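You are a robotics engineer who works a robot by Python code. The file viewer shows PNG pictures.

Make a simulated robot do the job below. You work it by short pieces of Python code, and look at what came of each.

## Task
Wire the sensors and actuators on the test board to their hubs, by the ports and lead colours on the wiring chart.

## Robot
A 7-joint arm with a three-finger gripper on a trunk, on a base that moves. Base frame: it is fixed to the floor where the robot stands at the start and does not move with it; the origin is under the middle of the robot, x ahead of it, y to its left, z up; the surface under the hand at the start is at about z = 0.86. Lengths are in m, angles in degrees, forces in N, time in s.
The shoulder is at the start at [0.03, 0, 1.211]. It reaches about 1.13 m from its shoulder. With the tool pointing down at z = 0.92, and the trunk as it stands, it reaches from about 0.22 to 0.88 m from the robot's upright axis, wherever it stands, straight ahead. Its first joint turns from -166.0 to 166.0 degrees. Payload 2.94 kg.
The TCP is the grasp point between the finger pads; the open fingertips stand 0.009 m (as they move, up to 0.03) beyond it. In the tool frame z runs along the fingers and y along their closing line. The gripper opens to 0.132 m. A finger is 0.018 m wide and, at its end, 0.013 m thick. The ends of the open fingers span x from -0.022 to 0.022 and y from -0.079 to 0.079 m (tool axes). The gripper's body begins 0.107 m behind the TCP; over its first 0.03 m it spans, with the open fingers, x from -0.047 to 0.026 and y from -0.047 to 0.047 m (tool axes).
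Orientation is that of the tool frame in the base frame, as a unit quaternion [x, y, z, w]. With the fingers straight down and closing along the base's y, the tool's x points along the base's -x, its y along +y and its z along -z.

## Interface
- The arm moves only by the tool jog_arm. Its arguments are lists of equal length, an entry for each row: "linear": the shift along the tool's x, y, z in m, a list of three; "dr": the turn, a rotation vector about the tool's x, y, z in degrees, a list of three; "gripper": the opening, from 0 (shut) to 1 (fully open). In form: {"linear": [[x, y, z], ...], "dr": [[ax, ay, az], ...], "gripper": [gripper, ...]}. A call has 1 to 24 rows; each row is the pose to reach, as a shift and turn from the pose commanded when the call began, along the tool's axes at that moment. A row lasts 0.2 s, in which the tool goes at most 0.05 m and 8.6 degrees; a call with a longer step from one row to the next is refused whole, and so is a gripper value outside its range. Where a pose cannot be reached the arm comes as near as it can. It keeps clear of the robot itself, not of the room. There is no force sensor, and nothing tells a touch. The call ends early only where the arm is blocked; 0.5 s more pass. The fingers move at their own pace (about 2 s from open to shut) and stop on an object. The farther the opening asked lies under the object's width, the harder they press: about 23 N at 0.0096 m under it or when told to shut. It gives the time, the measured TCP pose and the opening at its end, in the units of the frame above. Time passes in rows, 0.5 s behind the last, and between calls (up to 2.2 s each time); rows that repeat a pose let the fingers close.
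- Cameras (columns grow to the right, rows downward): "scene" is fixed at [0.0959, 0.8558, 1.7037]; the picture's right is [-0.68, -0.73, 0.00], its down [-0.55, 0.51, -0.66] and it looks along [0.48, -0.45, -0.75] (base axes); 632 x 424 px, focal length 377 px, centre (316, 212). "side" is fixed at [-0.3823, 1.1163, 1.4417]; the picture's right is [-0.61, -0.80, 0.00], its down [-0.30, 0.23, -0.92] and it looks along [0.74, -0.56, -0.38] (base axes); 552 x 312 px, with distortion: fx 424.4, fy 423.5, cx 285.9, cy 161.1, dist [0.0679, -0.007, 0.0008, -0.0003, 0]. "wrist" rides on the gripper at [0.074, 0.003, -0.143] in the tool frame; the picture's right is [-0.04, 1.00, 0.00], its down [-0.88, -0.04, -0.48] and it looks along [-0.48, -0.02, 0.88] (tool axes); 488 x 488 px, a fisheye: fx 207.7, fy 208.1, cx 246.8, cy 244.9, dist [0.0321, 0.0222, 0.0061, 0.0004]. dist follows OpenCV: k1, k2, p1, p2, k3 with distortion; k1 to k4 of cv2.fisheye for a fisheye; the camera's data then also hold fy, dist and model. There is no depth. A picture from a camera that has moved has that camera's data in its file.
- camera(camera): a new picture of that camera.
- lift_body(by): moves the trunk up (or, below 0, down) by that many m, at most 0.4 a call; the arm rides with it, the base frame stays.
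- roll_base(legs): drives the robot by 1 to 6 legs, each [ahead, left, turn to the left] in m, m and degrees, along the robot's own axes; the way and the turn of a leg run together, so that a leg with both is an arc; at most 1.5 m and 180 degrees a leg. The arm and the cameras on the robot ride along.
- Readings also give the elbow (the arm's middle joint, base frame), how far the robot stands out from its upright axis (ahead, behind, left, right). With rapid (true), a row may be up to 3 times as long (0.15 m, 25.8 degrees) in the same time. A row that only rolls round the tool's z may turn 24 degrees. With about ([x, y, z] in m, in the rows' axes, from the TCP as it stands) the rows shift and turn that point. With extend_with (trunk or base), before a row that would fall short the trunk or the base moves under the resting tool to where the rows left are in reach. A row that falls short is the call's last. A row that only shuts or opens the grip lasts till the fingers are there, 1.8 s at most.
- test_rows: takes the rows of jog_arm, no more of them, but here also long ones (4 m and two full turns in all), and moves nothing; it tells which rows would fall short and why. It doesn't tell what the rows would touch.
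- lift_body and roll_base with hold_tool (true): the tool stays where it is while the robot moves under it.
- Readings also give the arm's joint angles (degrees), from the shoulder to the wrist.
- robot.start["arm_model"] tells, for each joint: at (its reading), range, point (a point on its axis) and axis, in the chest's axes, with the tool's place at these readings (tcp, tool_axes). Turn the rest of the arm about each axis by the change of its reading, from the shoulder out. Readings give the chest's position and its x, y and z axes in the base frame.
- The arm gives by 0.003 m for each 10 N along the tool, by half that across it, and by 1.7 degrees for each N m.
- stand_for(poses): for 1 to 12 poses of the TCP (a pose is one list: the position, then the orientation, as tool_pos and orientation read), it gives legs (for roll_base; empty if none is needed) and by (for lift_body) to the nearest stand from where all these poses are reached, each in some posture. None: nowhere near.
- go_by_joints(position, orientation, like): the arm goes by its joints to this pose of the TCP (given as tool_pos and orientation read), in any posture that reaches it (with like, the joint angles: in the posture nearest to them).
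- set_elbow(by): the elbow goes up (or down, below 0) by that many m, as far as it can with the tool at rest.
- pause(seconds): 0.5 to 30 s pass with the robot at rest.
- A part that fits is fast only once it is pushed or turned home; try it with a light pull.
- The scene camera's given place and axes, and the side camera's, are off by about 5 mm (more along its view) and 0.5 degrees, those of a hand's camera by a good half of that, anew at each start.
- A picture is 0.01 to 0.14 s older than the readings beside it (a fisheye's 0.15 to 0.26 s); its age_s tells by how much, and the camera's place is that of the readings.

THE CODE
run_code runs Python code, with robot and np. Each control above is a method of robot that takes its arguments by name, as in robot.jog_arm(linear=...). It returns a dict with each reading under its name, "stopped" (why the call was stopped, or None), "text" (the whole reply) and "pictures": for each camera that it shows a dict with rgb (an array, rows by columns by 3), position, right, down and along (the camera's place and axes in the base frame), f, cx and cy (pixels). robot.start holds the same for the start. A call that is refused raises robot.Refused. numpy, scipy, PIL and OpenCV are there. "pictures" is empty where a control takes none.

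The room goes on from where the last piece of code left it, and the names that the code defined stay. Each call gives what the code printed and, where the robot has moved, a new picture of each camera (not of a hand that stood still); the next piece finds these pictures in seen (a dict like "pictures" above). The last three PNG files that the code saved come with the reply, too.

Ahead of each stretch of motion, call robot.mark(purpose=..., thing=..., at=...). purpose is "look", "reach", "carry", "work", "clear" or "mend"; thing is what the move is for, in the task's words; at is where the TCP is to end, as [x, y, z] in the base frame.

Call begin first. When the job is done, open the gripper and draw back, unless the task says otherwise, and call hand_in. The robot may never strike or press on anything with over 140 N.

Request:
begin()

```text
The code runs in /workdir/runs/start0.
clock: 0.0
tool_pos: [0.4763, -0.1439, 1.106]
orientation: [0.0, 1.0, 0.0, -0.001]
width: 0.1322
joint angles: [18.1, 0.2, 24.0, 107.7, 0.1, 48.0, -18.1]
elbow: [0.1555, -0.0396, 1.6203]
trunk travel left (down, up): [-0.275, 0.265]
robot x, y, heading: [0.0029, -0.003, 0.3]
stands out: [0.539, 0.27, 0.281, 0.27]
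chest position: [0.003, -0.0003, 1.2118]
chest axes: [[1.0, 0.0, -0.0034], [0.0, 1.0, 0.0], [0.0034, 0.0, 1.0]]
at 0 s; pictures: scene, wrist, side
```

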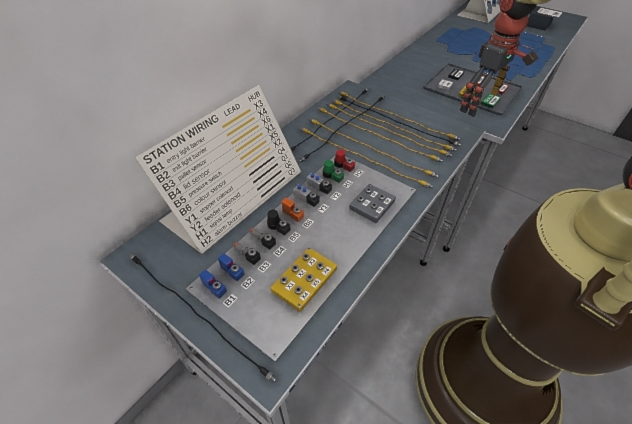

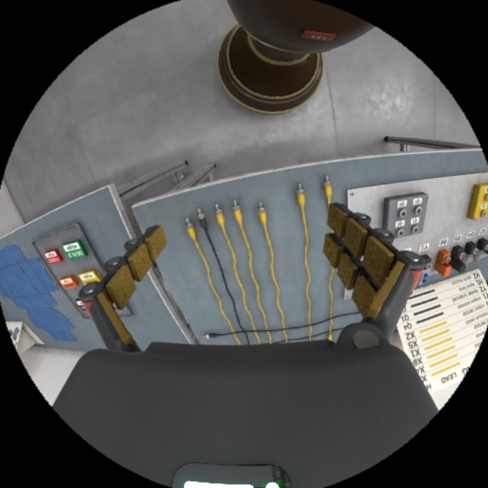

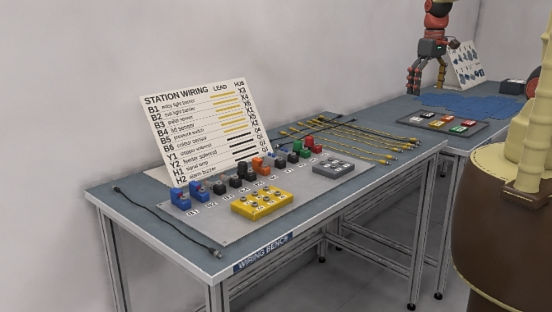

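```python
import cv2, os
from PIL import Image
print(robot.start.keys())
print(robot.start['arm_model'])
for k,v in robot.start['pictures'].items():
    print(k,{a:b for a,b in v.items() if a!='rgb'})
def crop(img,box,s,name):
    x0,y0,x1,y1=box
    im=cv2.resize(img[y0:y1,x0:x1],None,fx=s,fy=s,interpolation=cv2.INTER_CUBIC)
    Image.fromarray(im).save(name)
P0=robot.start['pictures']
crop(P0['scene']['rgb'],(120,70,320,260),5,'a.png')
crop(P0['scene']['rgb'],(180,140,420,370),5,'b.png')
crop(P0['scene']['rgb'],(280,70,480,210),6,'c.png')
print(os.getcwd(), os.listdir('.'))
```

```text
dict_keys(['stopped', 'text', 'clock', 'tool_pos', 'orientation', 'width', 'joint angles', 'elbow', 'trunk travel left (down, up)', 'robot x, y, heading', 'stands out', 'chest position', 'chest axes', 'pictures', 'arm_model'])
{'at': [18.09, 0.19, 23.96, 107.69, 0.05, 48.02, -18.13], 'range': [[-164.0, 164.0], [-84.0, 118.0], [-26.0, 95.0], [2.0, 147.0], [-164.0, 164.0], [-115.0, 115.0], [-172.0, 172.0]], 'point': [[0.0264, 0.0, -0.1768], [0.0258, 0.0, 0.0012], [0.0258, -0.0002, 0.2248], [0.1481, -0.0404, 0.4122], [0.2682, -0.0796, 0.3555], [0.4677, -0.1445, 0.1689], [0.4681, -0.1445, 0.0989]], 'axis': [[0.0034, 0.0, -1.0], [0.3105, 0.9506, 0.0011], [0.3105, 0.9506, 0.0011], [0.3105, 0.9506, 0.0011], [0.7104, -0.2313, -0.6647], [0.3111, 0.9504, 0.0018], [0.0059, 0.0, -1.0]], 'slides': [False, False, False, False, False, False, False], 'tcp': [0.4692, -0.1445, -0.0991], 'tool_axes': [[-1.0, 0.0, -0.0059], [0.0, 1.0, 0.0], [0.0059, 0.0, -1.0]]}
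scene {'position': array([0.0959, 0.8558, 1.7037]), 'right': array([-0.6804, -0.7328,  0.    ]), 'down': array([-0.5495,  0.5102, -0.6617]), 'along': array([ 0.4849, -0.4502, -0.7498]), 'f': 377.4, 'cx': 316.0, 'cy': 212.0, 'age_s': 0.036}
wrist {'position': array([ 0.4047, -0.1399,  1.25  ]), 'right': array([ 4.340e-02,  9.991e-01, -1.000e-04]), 'down': array([ 0.8795, -0.0381,  0.4745]), 'along': array([ 0.474 , -0.0207, -0.8803]), 'f': 207.7, 'cx': 246.8, 'cy': 244.9, 'fy': 208.1, 'dist': array([0.0321, 0.0222, 0.0061, 0.0004]), 'model': 'fisheye', 'age_s': 0.17}
side {'position': array([-0.3823,  1.1163,  1.4417]), 'right': array([-0.6063, -0.7952,  0.    ]), 'down': array([-0.3023,  0.2305, -0.9249]), 'along': array([ 0.7355, -0.5608, -0.3801]), 'f': 424.4, 'cx': 285.9, 'cy': 161.1, 'fy': 423.5, 'dist': array([ 0.0679, -0.007 ,  0.0008, -0.0003,  0.    ]), 'model': 'radial', 'age_s': 0.04}
/workdir/runs/start0 ['now.json', '.link', '.new', 'a.png', '.mark', 'c.png', '.shown', 'printed.txt', 'pics', 'b.png']
at 0 s; pictures: a.png, b.png, c.png
```

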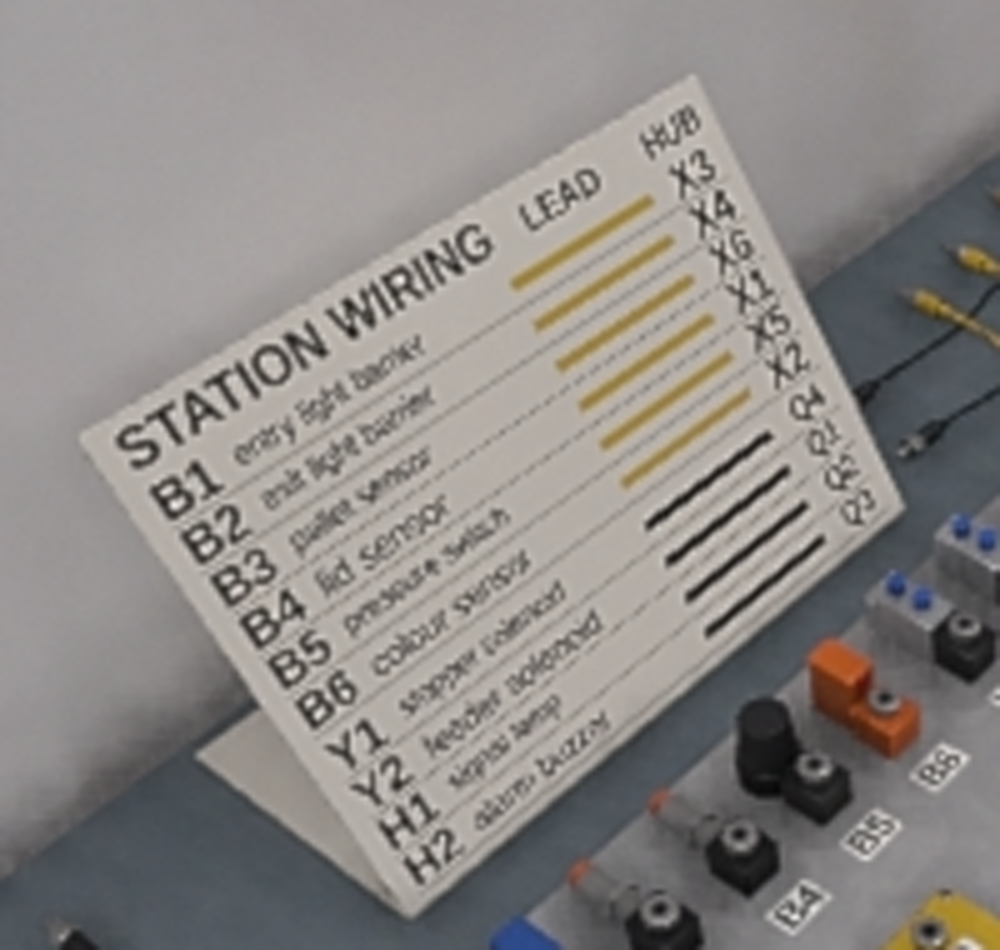

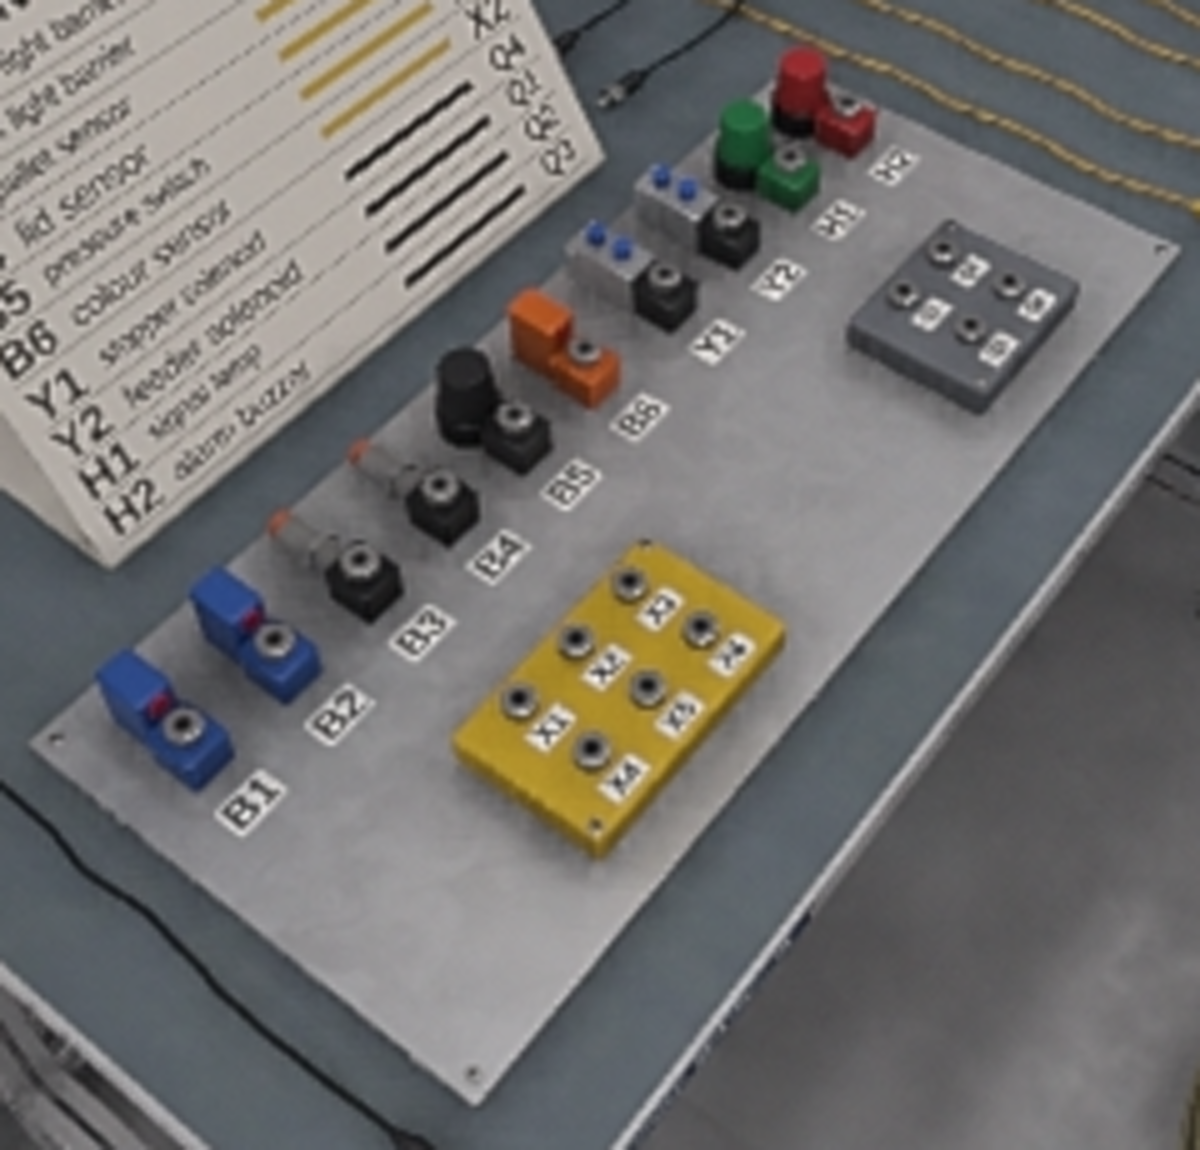

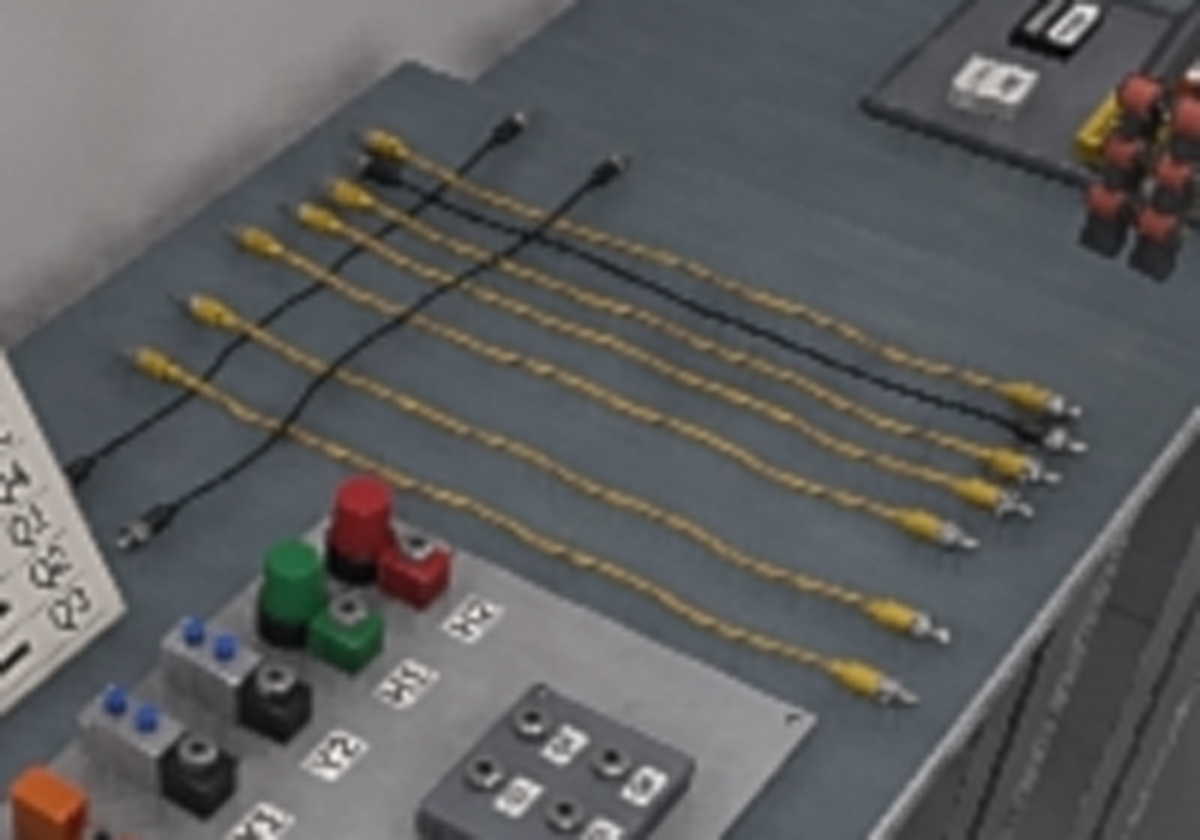

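```python
crop(P0['wrist']['rgb'],(170,160,350,360),6,'a.png')
crop(P0['wrist']['rgb'],(330,160,488,410),5,'b.png')
crop(P0['side']['rgb'],(90,60,440,280),4,'c.png')
print(os.listdir('pics'))
```

```text
['001_scene.png', '000_scene.png', '000_wrist.json', '000_scene.json', '001_wrist.json', '001_side.png', '001_side.json', '001_wrist.png', '000_wrist.png', '000_side.json', '001_scene.json', '000_side.png']
at 0 s; pictures: a.png, b.png, c.png
```

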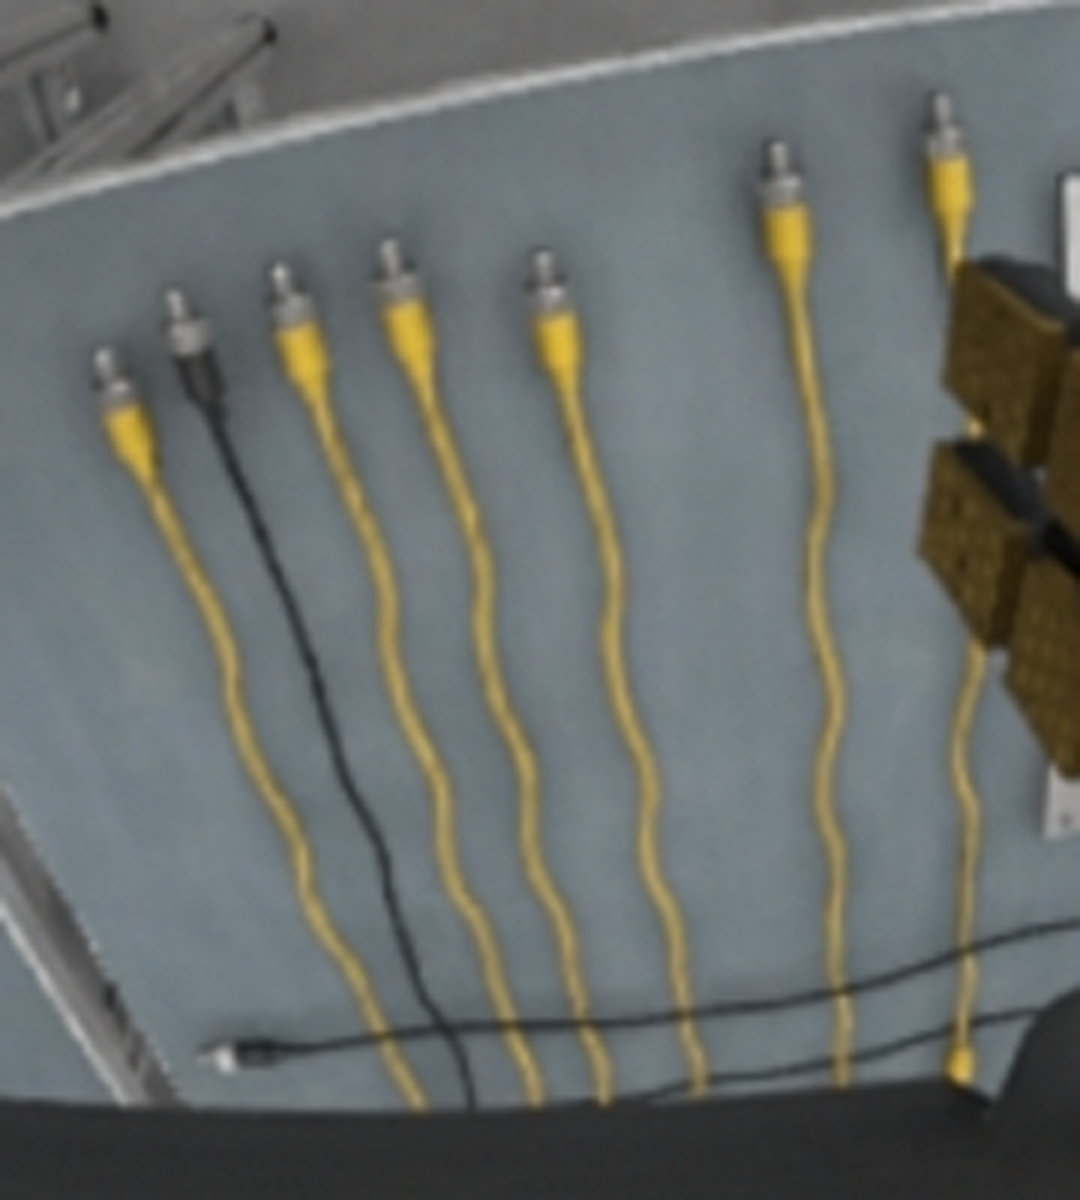

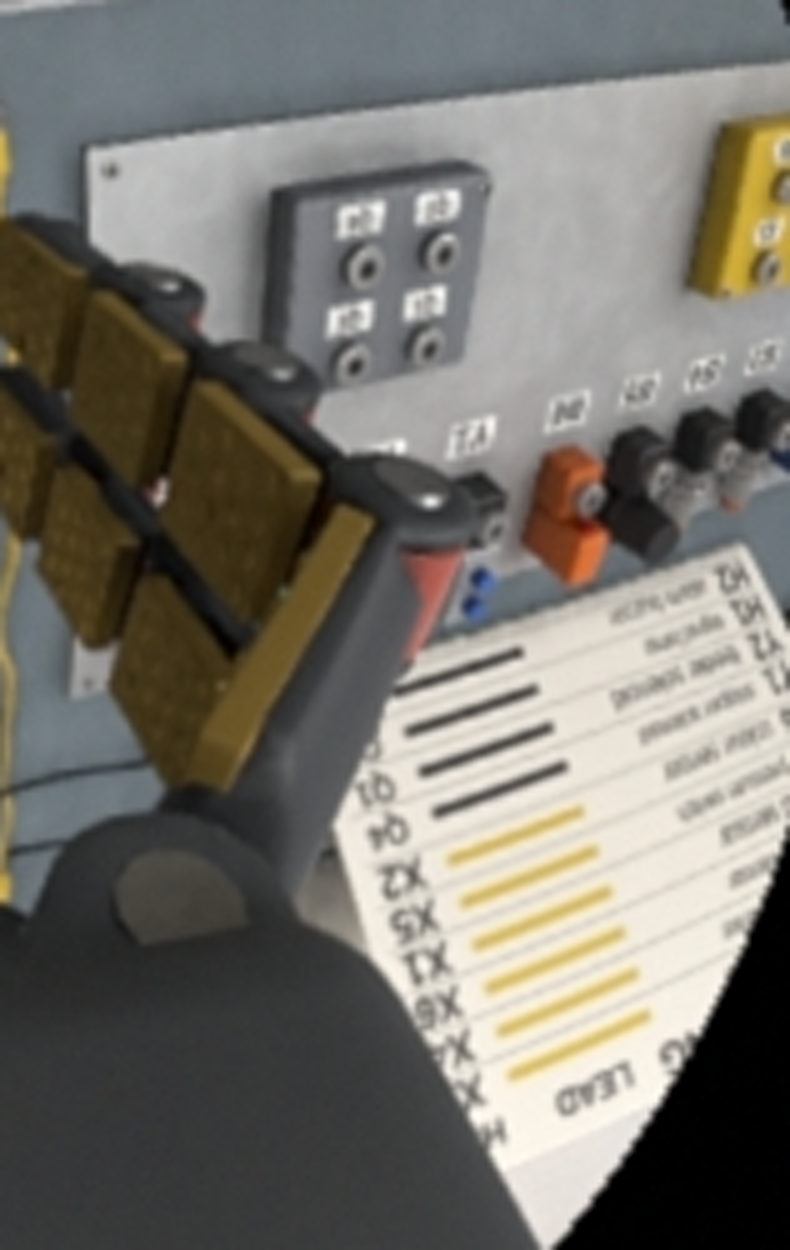

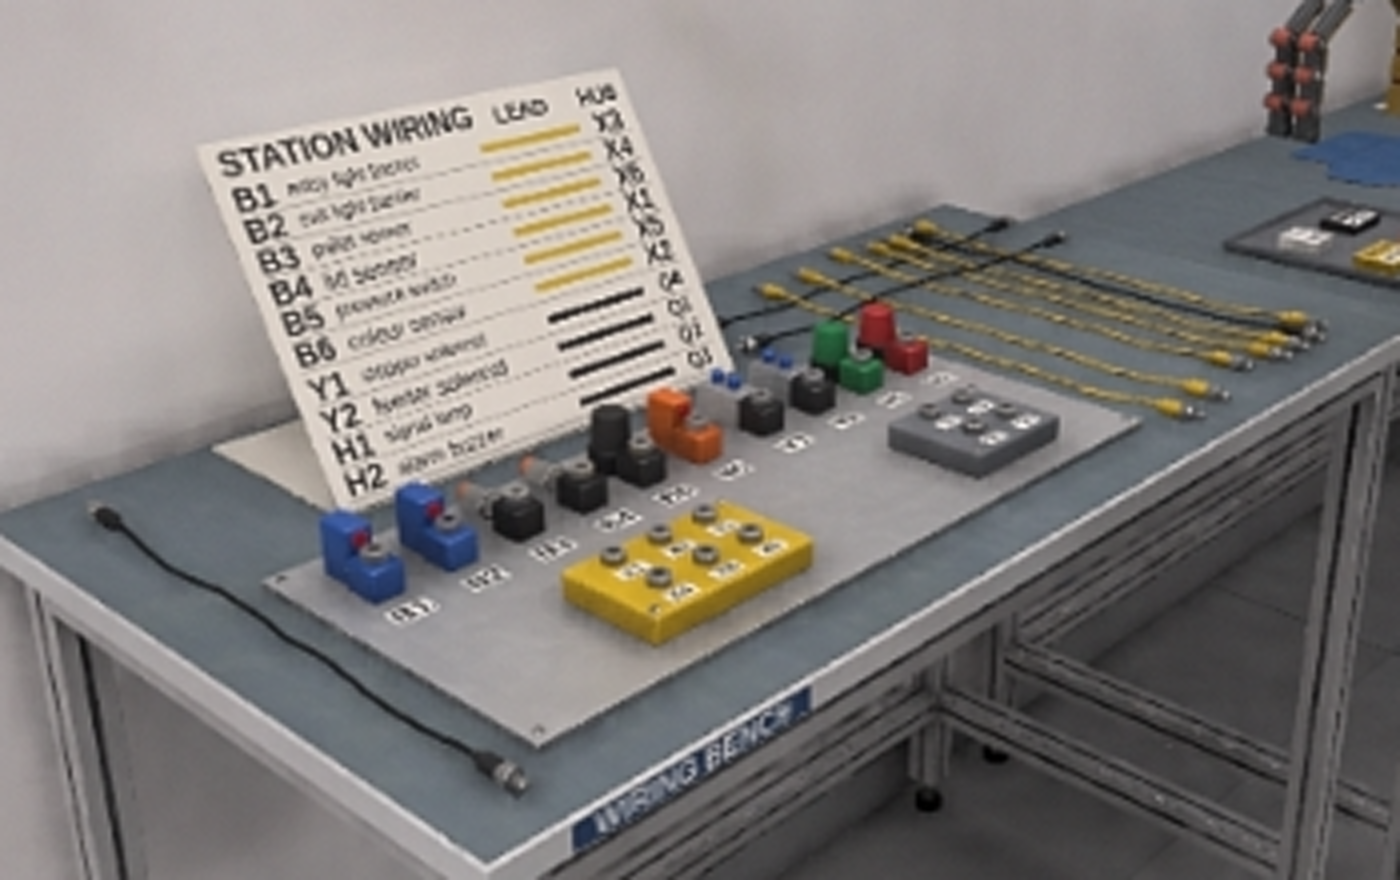

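```python
lib = r'''
import numpy as np, cv2, json, time
from PIL import Image, ImageDraw
from scipy.spatial.transform import Rotation as Rot, Slerp
from scipy.optimize import least_squares
def camR(c):
    M=np.array([c['right'],c['down'],c['along']],float)
    u,s,vt=np.linalg.svd(M); return u@vt
def proj(c,P):
    P=np.asarray(P,float); sh=P.shape[:-1]
    X=(P.reshape(-1,3)-c['position'])@camR(c).T
    fx=c['f']; fy=c.get('fy',fx); m=c.get('model')
    if m=='fisheye':
        r=np.hypot(X[:,0],X[:,1])+1e-12; th=np.arctan2(r,X[:,2]); k=c['dist']
        td=th*(1+k[0]*th**2+k[1]*th**4+k[2]*th**6+k[3]*th**8)
        x=X[:,0]/r*td; y=X[:,1]/r*td
    else:
        x=X[:,0]/X[:,2]; y=X[:,1]/X[:,2]
        if m=='radial':
            k1,k2,p1,p2,k3=c['dist']; r2=x*x+y*y; f=1+k1*r2+k2*r2**2+k3*r2**3
            x,y=x*f+2*p1*x*y+p2*(r2+2*x*x), y*f+p1*(r2+2*y*y)+2*p2*x*y
    return np.stack([fx*x+c['cx'],fy*y+c['cy']],-1).reshape(sh+(2,))
def ray(c,uv):
    uv=np.asarray(uv,float); sh=uv.shape[:-1]; uv=uv.reshape(-1,2)
    fx=c['f']; fy=c.get('fy',fx); m=c.get('model')
    x=(uv[:,0]-c['cx'])/fx; y=(uv[:,1]-c['cy'])/fy
    if m=='fisheye':
        td=np.hypot(x,y)+1e-12; th=td.copy(); k=c['dist']
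        for i in range(20):
            f=th*(1+k[0]*th**2+k[1]*th**4+k[2]*th**6+k[3]*th**8)-td
            th-=f/(1+3*k[0]*th**2+5*k[1]*th**4+7*k[2]*th**6+9*k[3]*th**8)
        d=np.stack([x/td*np.sin(th),y/td*np.sin(th),np.cos(th)],-1)
    else:
        if m=='radial':
            k1,k2,p1,p2,k3=c['dist']; x0,y0=x.copy(),y.copy()
            for i in range(20):
                r2=x*x+y*y; f=1+k1*r2+k2*r2**2+k3*r2**3
                x,y=(x0-2*p1*x*y-p2*(r2+2*x*x))/f,(y0-p1*(r2+2*y*y)-2*p2*x*y)/f
        d=np.stack([x,y,np.ones_like(x)],-1); d/=np.linalg.norm(d,axis=1)[:,None]
    return (d@camR(c)).reshape(sh+(3,))
def onz(c,uv,z):
    d=ray(c,uv); t=(z-c['position'][2])/d[...,2]
    return c['position']+d*t[...,None]
def tri(obs):
    A=np.zeros((3,3)); b=np.zeros(3)
    for c,uv in obs:
        d=ray(c,uv); M=np.eye(3)-np.outer(d,d); A+=M; b+=M@c['position']
    p=np.linalg.solve(A,b)
    return p,[np.round(proj(c,p)-uv,2) for c,uv in obs]
def ortho(c,xr,yr,z,res=0.001,grid=0.05):
    # top view: up = +x, left = +y
    xs=np.arange(xr[1],xr[0],-res); ys=np.arange(yr[1],yr[0],-res)
    X,Y=np.meshgrid(xs,ys,indexing='ij')
    uv=proj(c,np.stack([X,Y,np.full_like(X,z)],-1)).astype(np.float32)
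    im=cv2.remap(c['rgb'],uv[...,0],uv[...,1],cv2.INTER_CUBIC)
    if grid:
        for x in np.arange(np.ceil(xr[0]/grid)*grid,xr[1],grid):
            r=int(round((xr[1]-x)/res)); cv2.line(im,(0,r),(8,r),(255,0,0),1); cv2.putText(im,'%.3f'%x,(10,r+4),0,0.38,(255,0,0),1)
            for y in np.arange(np.ceil(yr[0]/grid)*grid,yr[1],grid):
                cv2.circle(im,(int(round((yr[1]-y)/res)),r),1,(255,0,255),-1)
        for y in np.arange(np.ceil(yr[0]/grid)*grid,yr[1],grid):
            q=int(round((yr[1]-y)/res)); cv2.line(im,(q,0),(q,8),(255,0,0),1); cv2.putText(im,'%.3f'%y,(q-18,20),0,0.38,(255,0,0),1)
    return im
def save(im,n): Image.fromarray(im).save(n)
def zoom(img,box,s,step=10):
    x0,y0,x1,y1=[int(v) for v in box]
    W=int((x1-x0)*s);H=int((y1-y0)*s)
    M=np.array([[1/s,0,x0],[0,1/s,y0]])
    im=cv2.warpAffine(img,M,(W,H),flags=cv2.INTER_CUBIC|cv2.WARP_INVERSE_MAP)
    if step:
        for x in range(-(-x0//step)*step,x1,step):
            q=int((x-x0)*s); cv2.line(im,(q,0),(q,6),(255,0,0),1); cv2.putText(im,str(x),(q-10,17),0,0.35,(255,0,0),1)
        for y in range(-(-y0//step)*step,y1,step):
            q=int((y-y0)*s); cv2.line(im,(0,q),(6,q),(255,0,0),1); cv2.putText(im,str(y),(8,q+4),0,0.35,(255,0,0),1)
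    return im
'''
open('lib.py','w').write(lib); exec(lib)
np.set_printoptions(precision=4,suppress=True,linewidth=160)
save(ortho(P0['scene'],(0.25,0.95),(-0.45,0.85),0.86),'a.png')
save(ortho(P0['wrist'],(0.25,0.95),(-0.45,0.85),0.86),'b.png')
save(ortho(P0['side'],(0.25,0.95),(-0.45,0.85),0.86),'c.png')
print(open('pics/000_wrist.json').read())
```

```text
{"position": [0.4047, -0.1399, 1.25], "right": [0.0434, 0.9991, -0.0001], "down": [0.8795, -0.0381, 0.4745], "along": [0.474, -0.0207, -0.8803], "f": 207.7, "cx": 246.8, "cy": 244.9, "fy": 208.1, "dist": [0.0321, 0.0222, 0.0061, 0.0004], "model": "fisheye", "age_s": 0.17}
at 0 s; pictures: a.png, b.png, c.png
```

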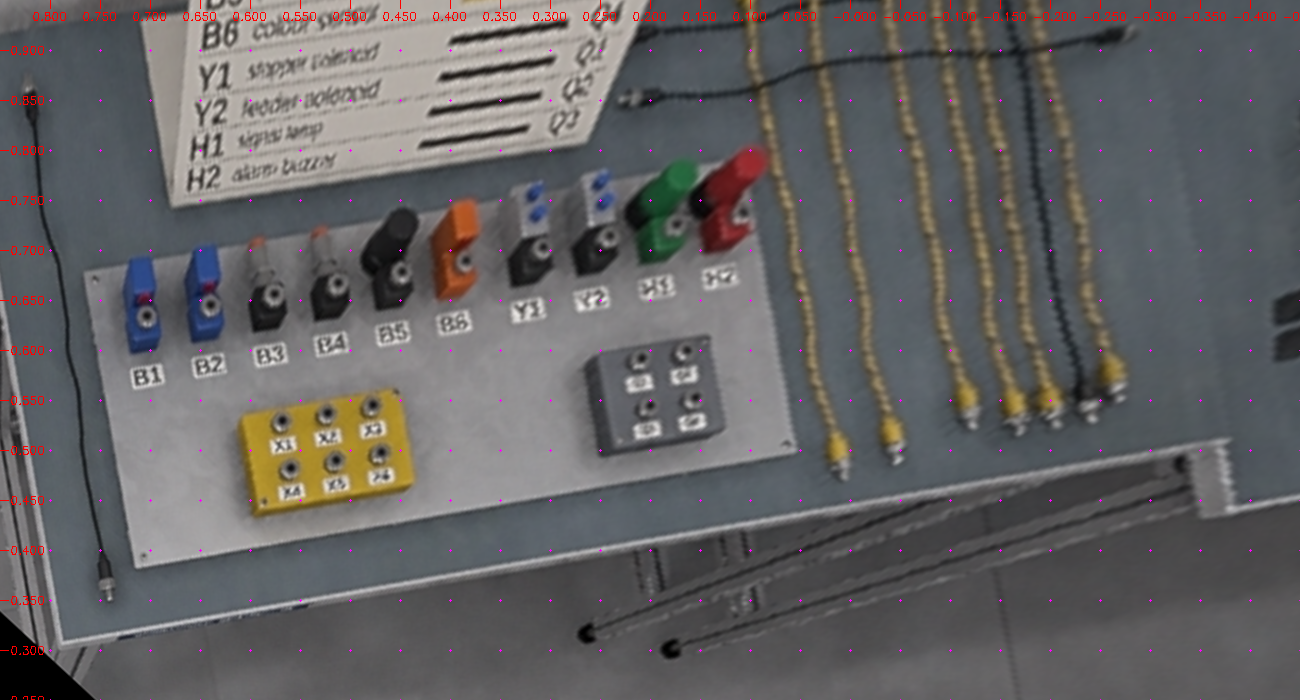

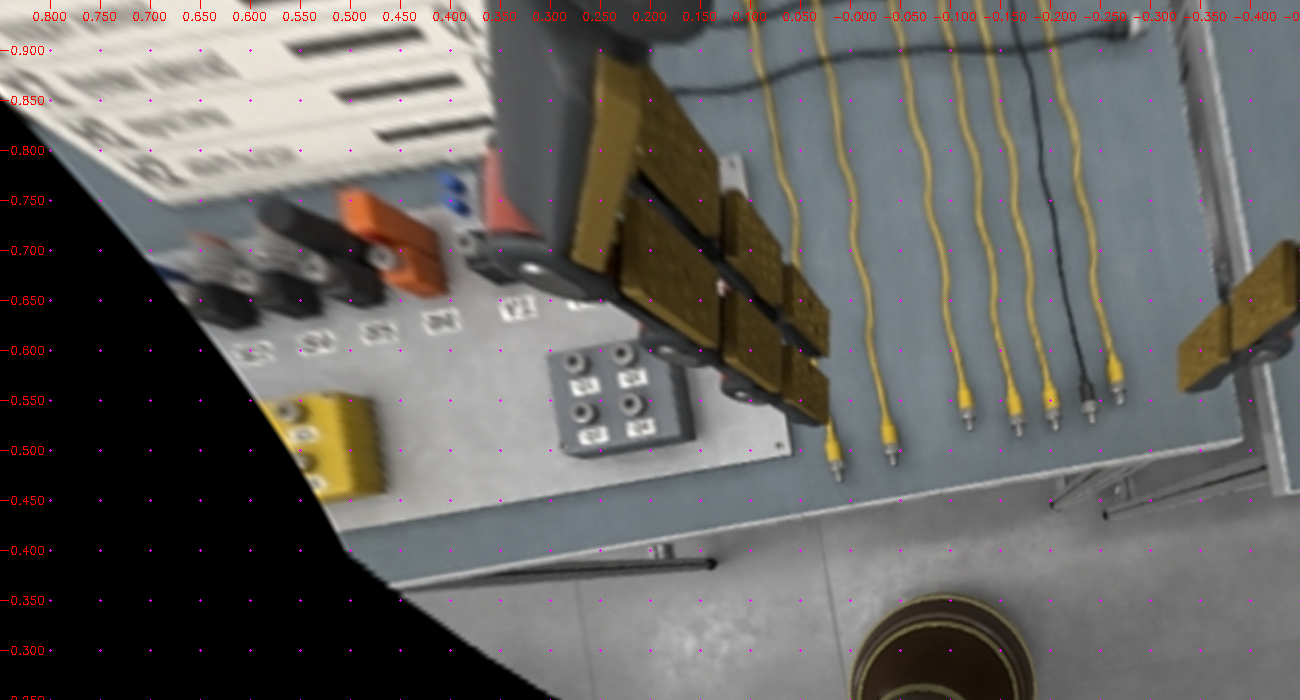

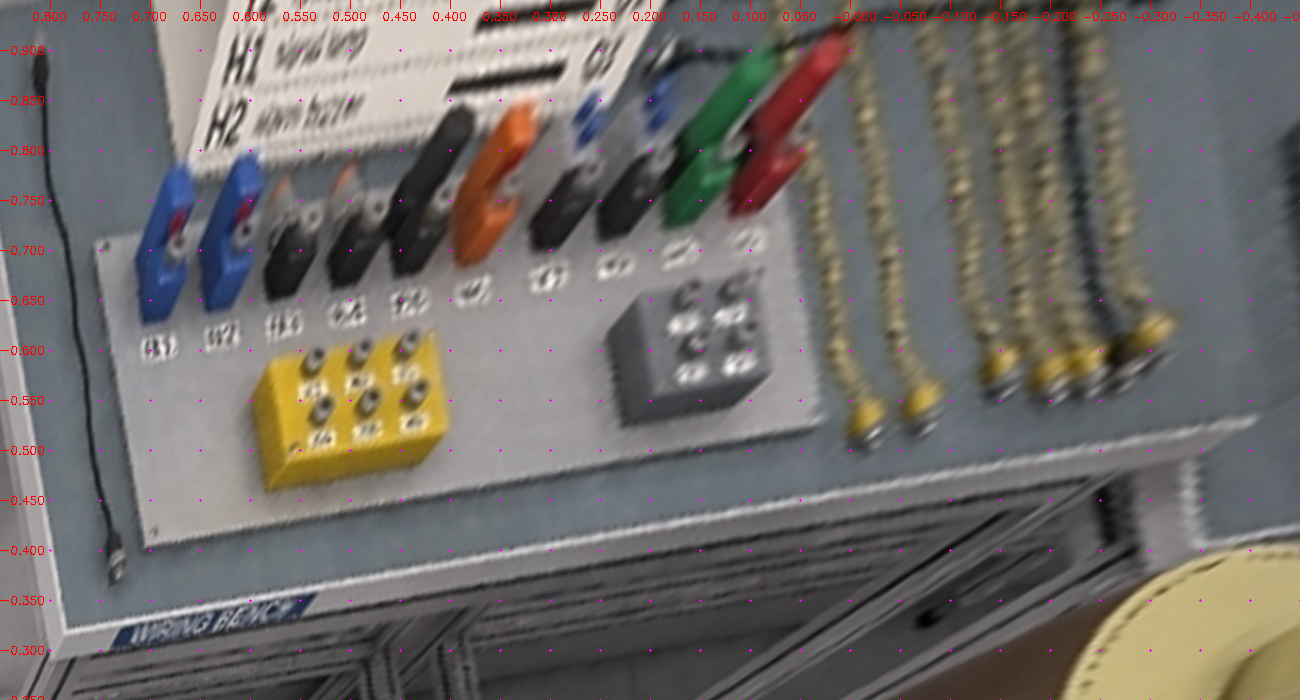

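```python
save(ortho(P0['scene'],(0.42,1.15),(-0.4,0.35),0.865,res=0.0007),'a.png')
save(zoom(P0['scene']['rgb'],(190,205,345,320),8),'b.png')
save(zoom(P0['scene']['rgb'],(270,140,410,230),9),'c.png')
```

```text
at 0 s; pictures: a.png, b.png, c.png
```

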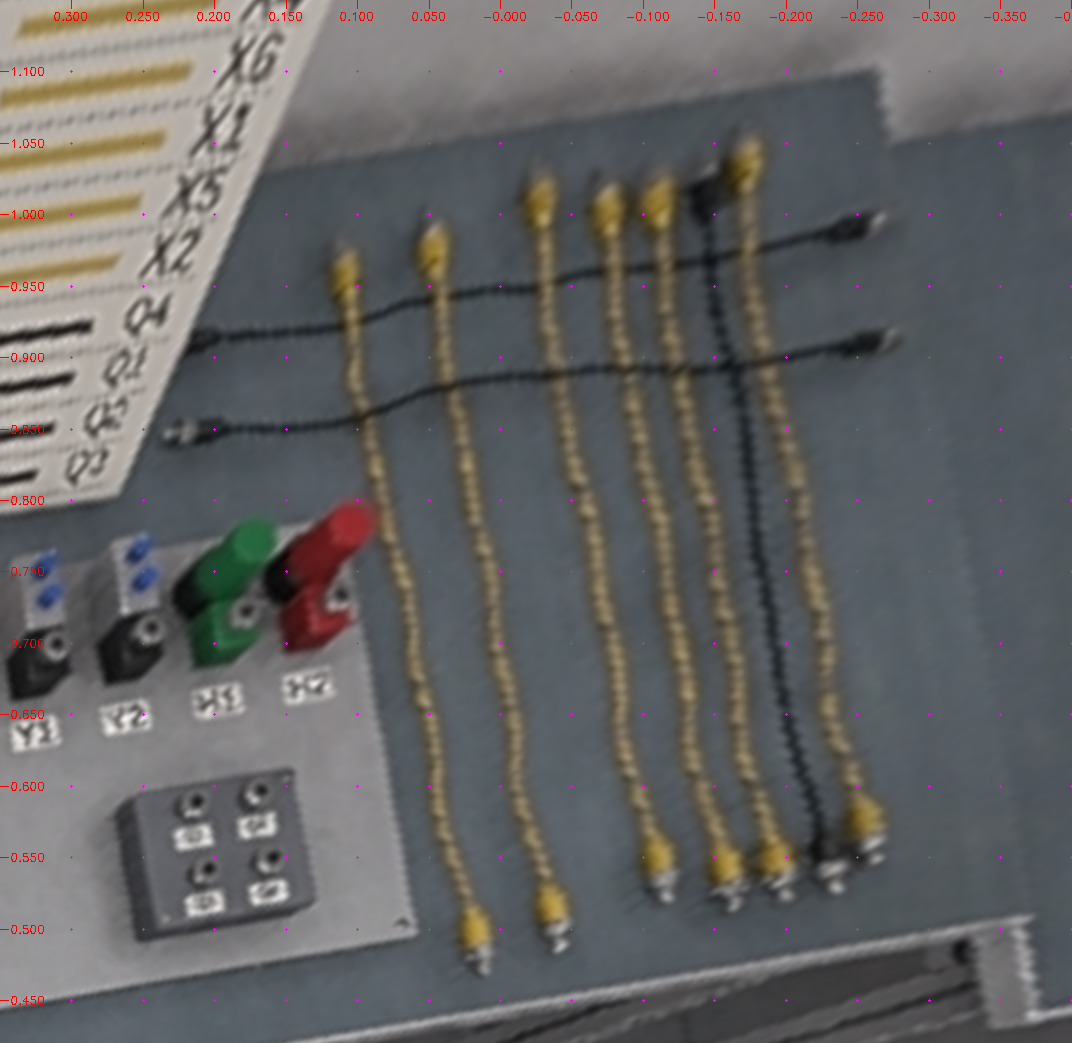

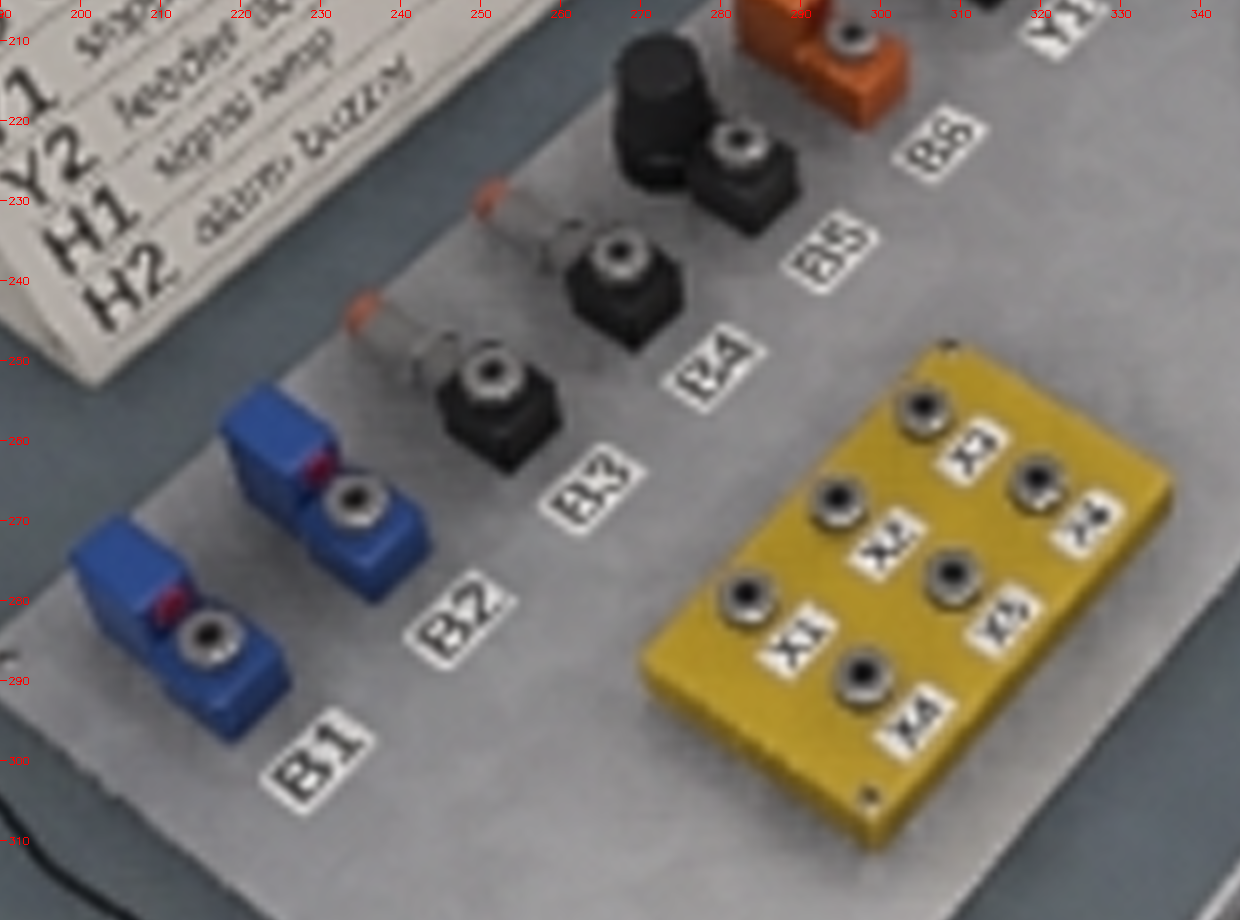

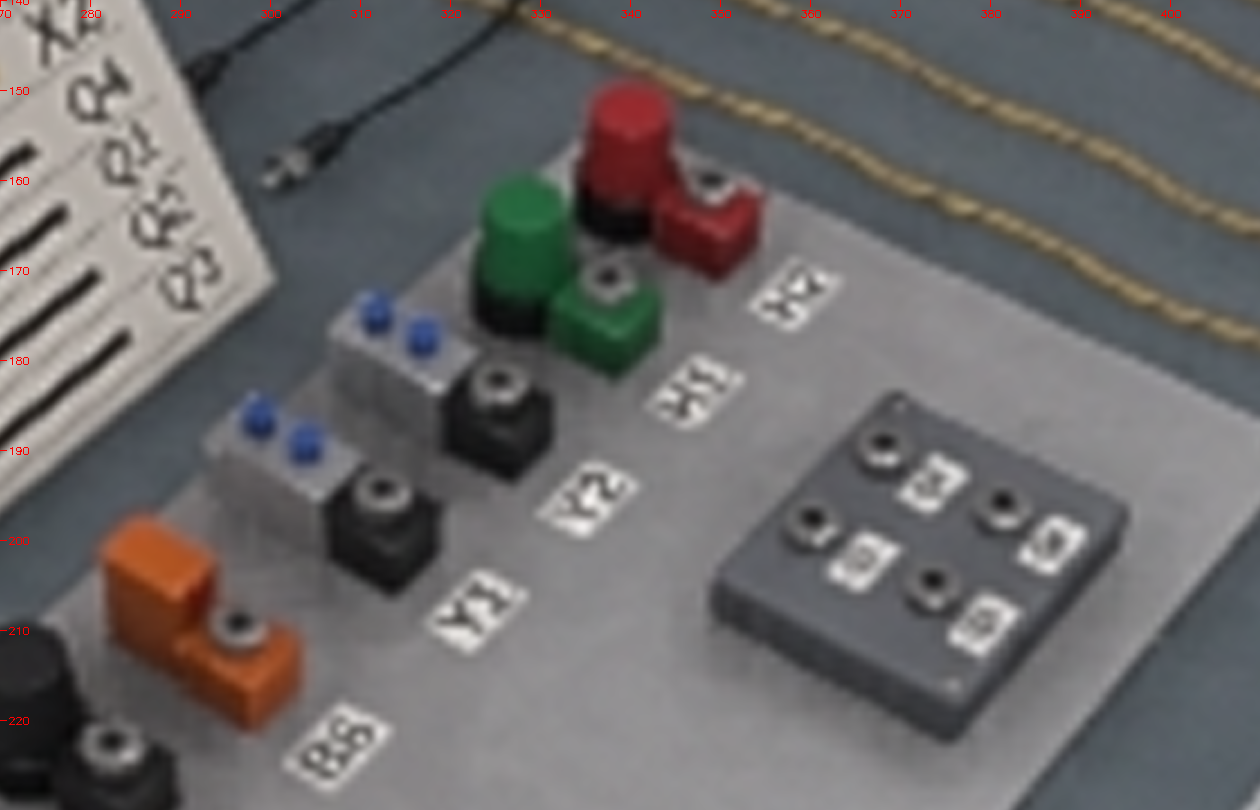

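```python
save(zoom(P0['wrist']['rgb'],(60,190,440,380),3.6,20),'a.png')
save(zoom(P0['scene']['rgb'],(440,0,560,125),8),'b.png')
save(zoom(P0['side']['rgb'],(390,0,480,105),9),'c.png')
print(robot.start['text'])
print([m for m in dir(robot) if not m.startswith('_')])
r=robot.camera(camera='wrist'); print(r['text']); print({a:b for a,b in r['pictures']['wrist'].items() if a!='rgb'})
print(np.abs(r['pictures']['wrist']['rgb'].astype(int)-P0['wrist']['rgb']).mean())
```

```text
clock: 0.0
tool_pos: [0.4763, -0.1439, 1.106]
orientation: [0.0, 1.0, 0.0, -0.001]
width: 0.1322
joint angles: [18.1, 0.2, 24.0, 107.7, 0.1, 48.0, -18.1]
elbow: [0.1555, -0.0396, 1.6203]
trunk travel left (down, up): [-0.275, 0.265]
robot x, y, heading: [0.0029, -0.003, 0.3]
stands out: [0.539, 0.27, 0.281, 0.27]
chest position: [0.003, -0.0003, 1.2118]
chest axes: [[1.0, 0.0, -0.0034], [0.0, 1.0, 0.0], [0.0034, 0.0, 1.0]]
['Refused', 'start']
taken
{'position': array([ 0.4047, -0.1399,  1.25  ]), 'right': array([ 0.0434,  0.9991, -0.0001]), 'down': array([ 0.8795, -0.0381,  0.4745]), 'along': array([ 0.474 , -0.0207, -0.8803]), 'f': 207.7, 'cx': 246.8, 'cy': 244.9, 'fy': 208.1, 'dist': array([0.0321, 0.0222, 0.0061, 0.0004]), 'model': 'fisheye', 'age_s': 0.17}
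0.8110107050076144
at 0 s; pictures: a.png, b.png, c.png
```

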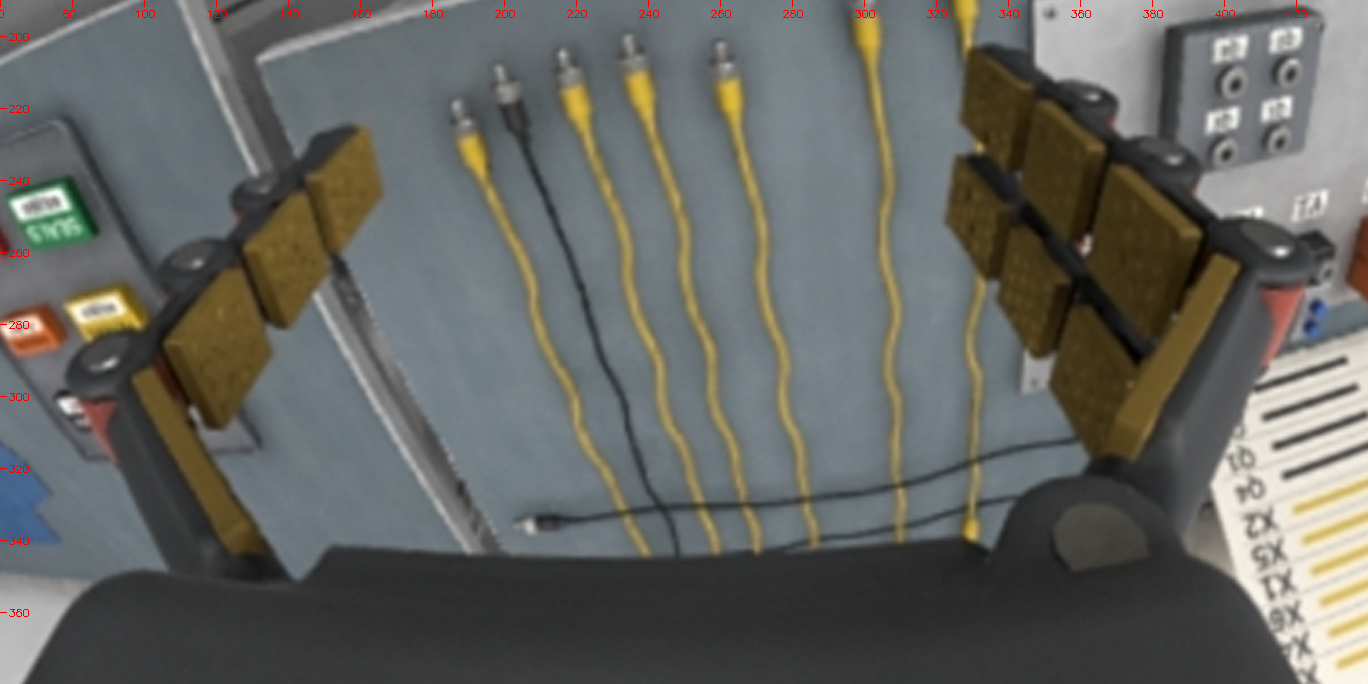

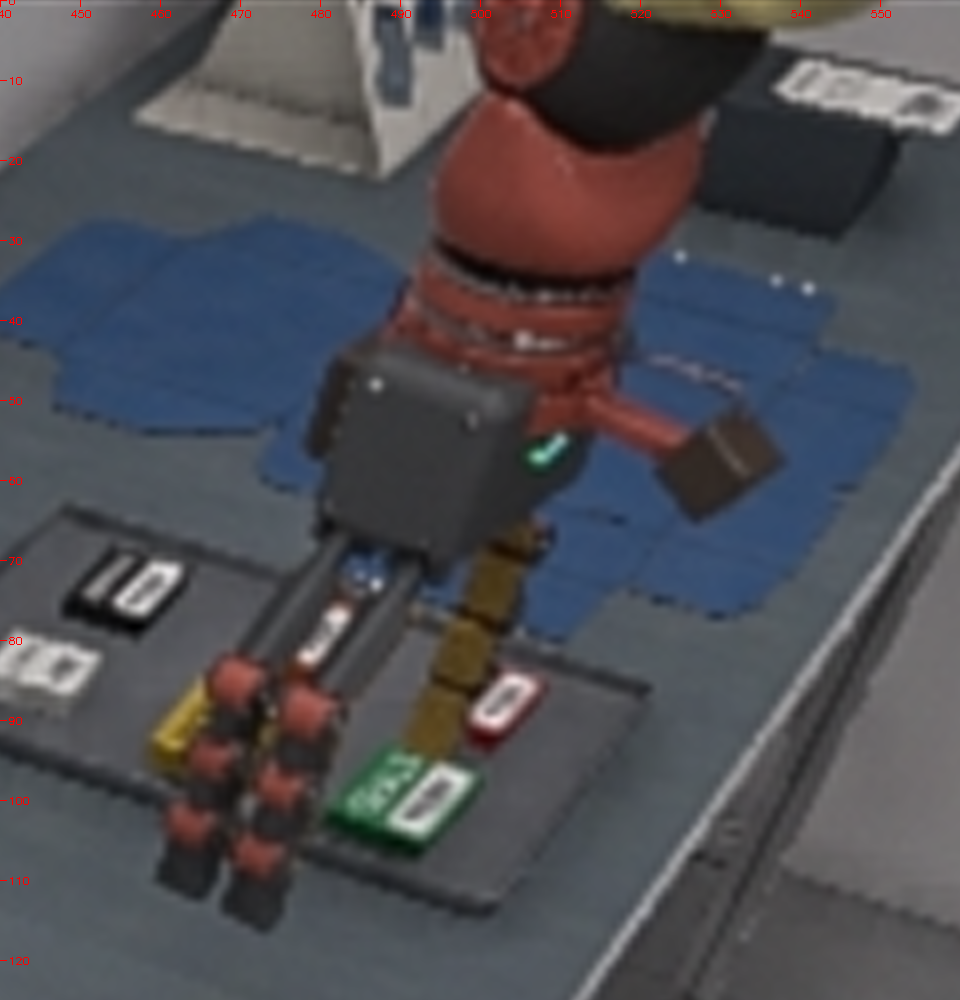

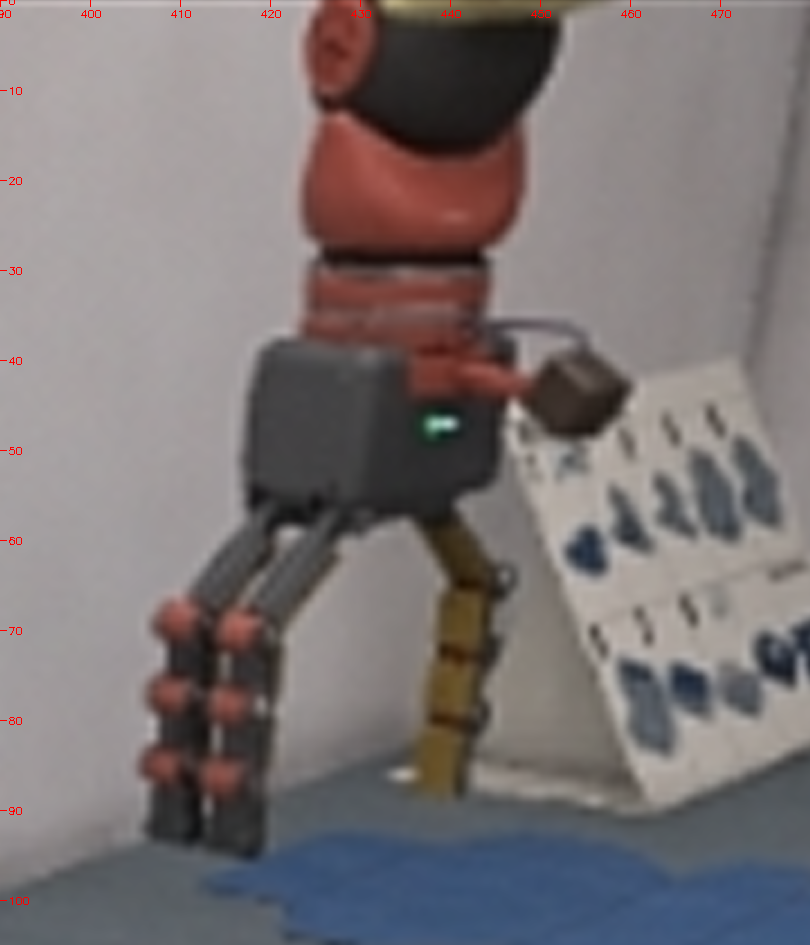

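```python
lib2 = r'''
AM=robot.start['arm_model']
J0=np.array(AM['at']); JR=np.array(AM['range']); JP=np.array(AM['point']); JA=np.array(AM['axis']); JA/=np.linalg.norm(JA,axis=1)[:,None]
def fk(q,full=False):
    R=np.eye(3); t=np.zeros(3); pts=[]
    for i in range(7):
        pts.append(R@JP[i]+t)
        Ri=Rot.from_rotvec(JA[i]*np.radians(q[i]-J0[i])).as_matrix()
        t=R@(JP[i]-Ri@JP[i])+t; R=R@Ri
    p=R@np.array(AM['tcp'])+t; Rt=R@np.array(AM['tool_axes']).T
    return (p,Rt,np.array(pts)) if full else (p,Rt)
def ik(p,R,q0,chest,w=2e-5):
    q0=np.clip(np.array(q0,float),JR[:,0]+.01,JR[:,1]-.01)
    def f(q):
        a,B=fk(q); return np.r_[a+chest-p,0.2*Rot.from_matrix(B@R.T).as_rotvec(),w*(q-q0)]
    s=least_squares(f,q0,bounds=(JR[:,0],JR[:,1]))
    return s.x,np.linalg.norm(s.fun[:6])
ZZ=np.array([0,0,1.])
def hv(deg): return np.array([np.cos(np.radians(deg)),np.sin(np.radians(deg)),0])
def Rhand(az,pitch):
    # az: heading of the hand (camera up); pitch: degrees below the horizontal (90 = straight down, >90 leaning back)
    h=hv(az); c,s=np.cos(np.radians(pitch)),np.sin(np.radians(pitch))
    z=c*h-s*ZZ; x=s*h+c*ZZ
    return np.stack([x,np.cross(z,x),z],1)
def pose(r): return np.array(r['tool_pos']),Rot.from_quat(r['orientation']).as_matrix()
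'''
open('lib2.py','w').write(lib2); exec(lib2)
im=P0['scene']['rgb'].copy(); im2=P0['side']['rgb'].copy()
t=np.linspace(0,2*np.pi,200)
for (rad,z,col) in [(0.27,0.03,(255,0,0)),(0.16,1.0,(0,255,0)),(0.2,0.85,(0,0,255))]:
    C=np.stack([rad*np.cos(t),rad*np.sin(t),z+0*t],1)
    for I,c in ((im,P0['scene']),(im2,P0['side'])):
        for u in proj(c,C): cv2.circle(I,(int(u[0]),int(u[1])),0,col,-1)
save(np.vstack([im,np.pad(im2,((0,0),(0,80),(0,0)))]),'a.png')
p,R=pose(robot.start); c=P0['wrist']
print('cam in tool',R.T@(c['position']-p), camR(c)@R)
MT={'position':np.array([0.074,0.003,-0.143]),'right':(camR(c)@R)[0],'down':(camR(c)@R)[1],'along':(camR(c)@R)[2],**{k:c[k] for k in ('f','fy','cx','cy','dist','model')}}
for uv,y in [((161.5,225),-.066),((166,243),-.066),((328,203),.066),((326.5,222),.066),((325,233.5),.066),((322.5,251),.066)]:
    d=ray(MT,uv); print(uv,MT['position']+d*(y-MT['position'][1])/d[1])
for j4 in (2,10,20):
    q=J0.copy(); q[1:4]=[90,0,j4]; pts=fk(q,True)[2]; print(j4,np.linalg.norm(pts[5]-pts[1]))
```

```text
cam in tool [ 0.0719  0.004  -0.1439] [[-0.0434  0.9991  0.    ]
 [-0.8785 -0.0381 -0.4762]
 [-0.4758 -0.0207  0.8793]]
(161.5, 225) [ 0.0176 -0.066  -0.0009]
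(166, 243) [ 0.0014 -0.066  -0.0003]
(328, 203) [0.026  0.066  0.0107]
(326.5, 222) [0.0101 0.066  0.0094]
(325, 233.5) [-0.0004  0.066   0.0094]
(322.5, 251) [-0.0175  0.066   0.0094]
2 0.8613046871665087
10 0.863966481607805
20 0.8613842733823555
at 0 s; pictures: a.png
```

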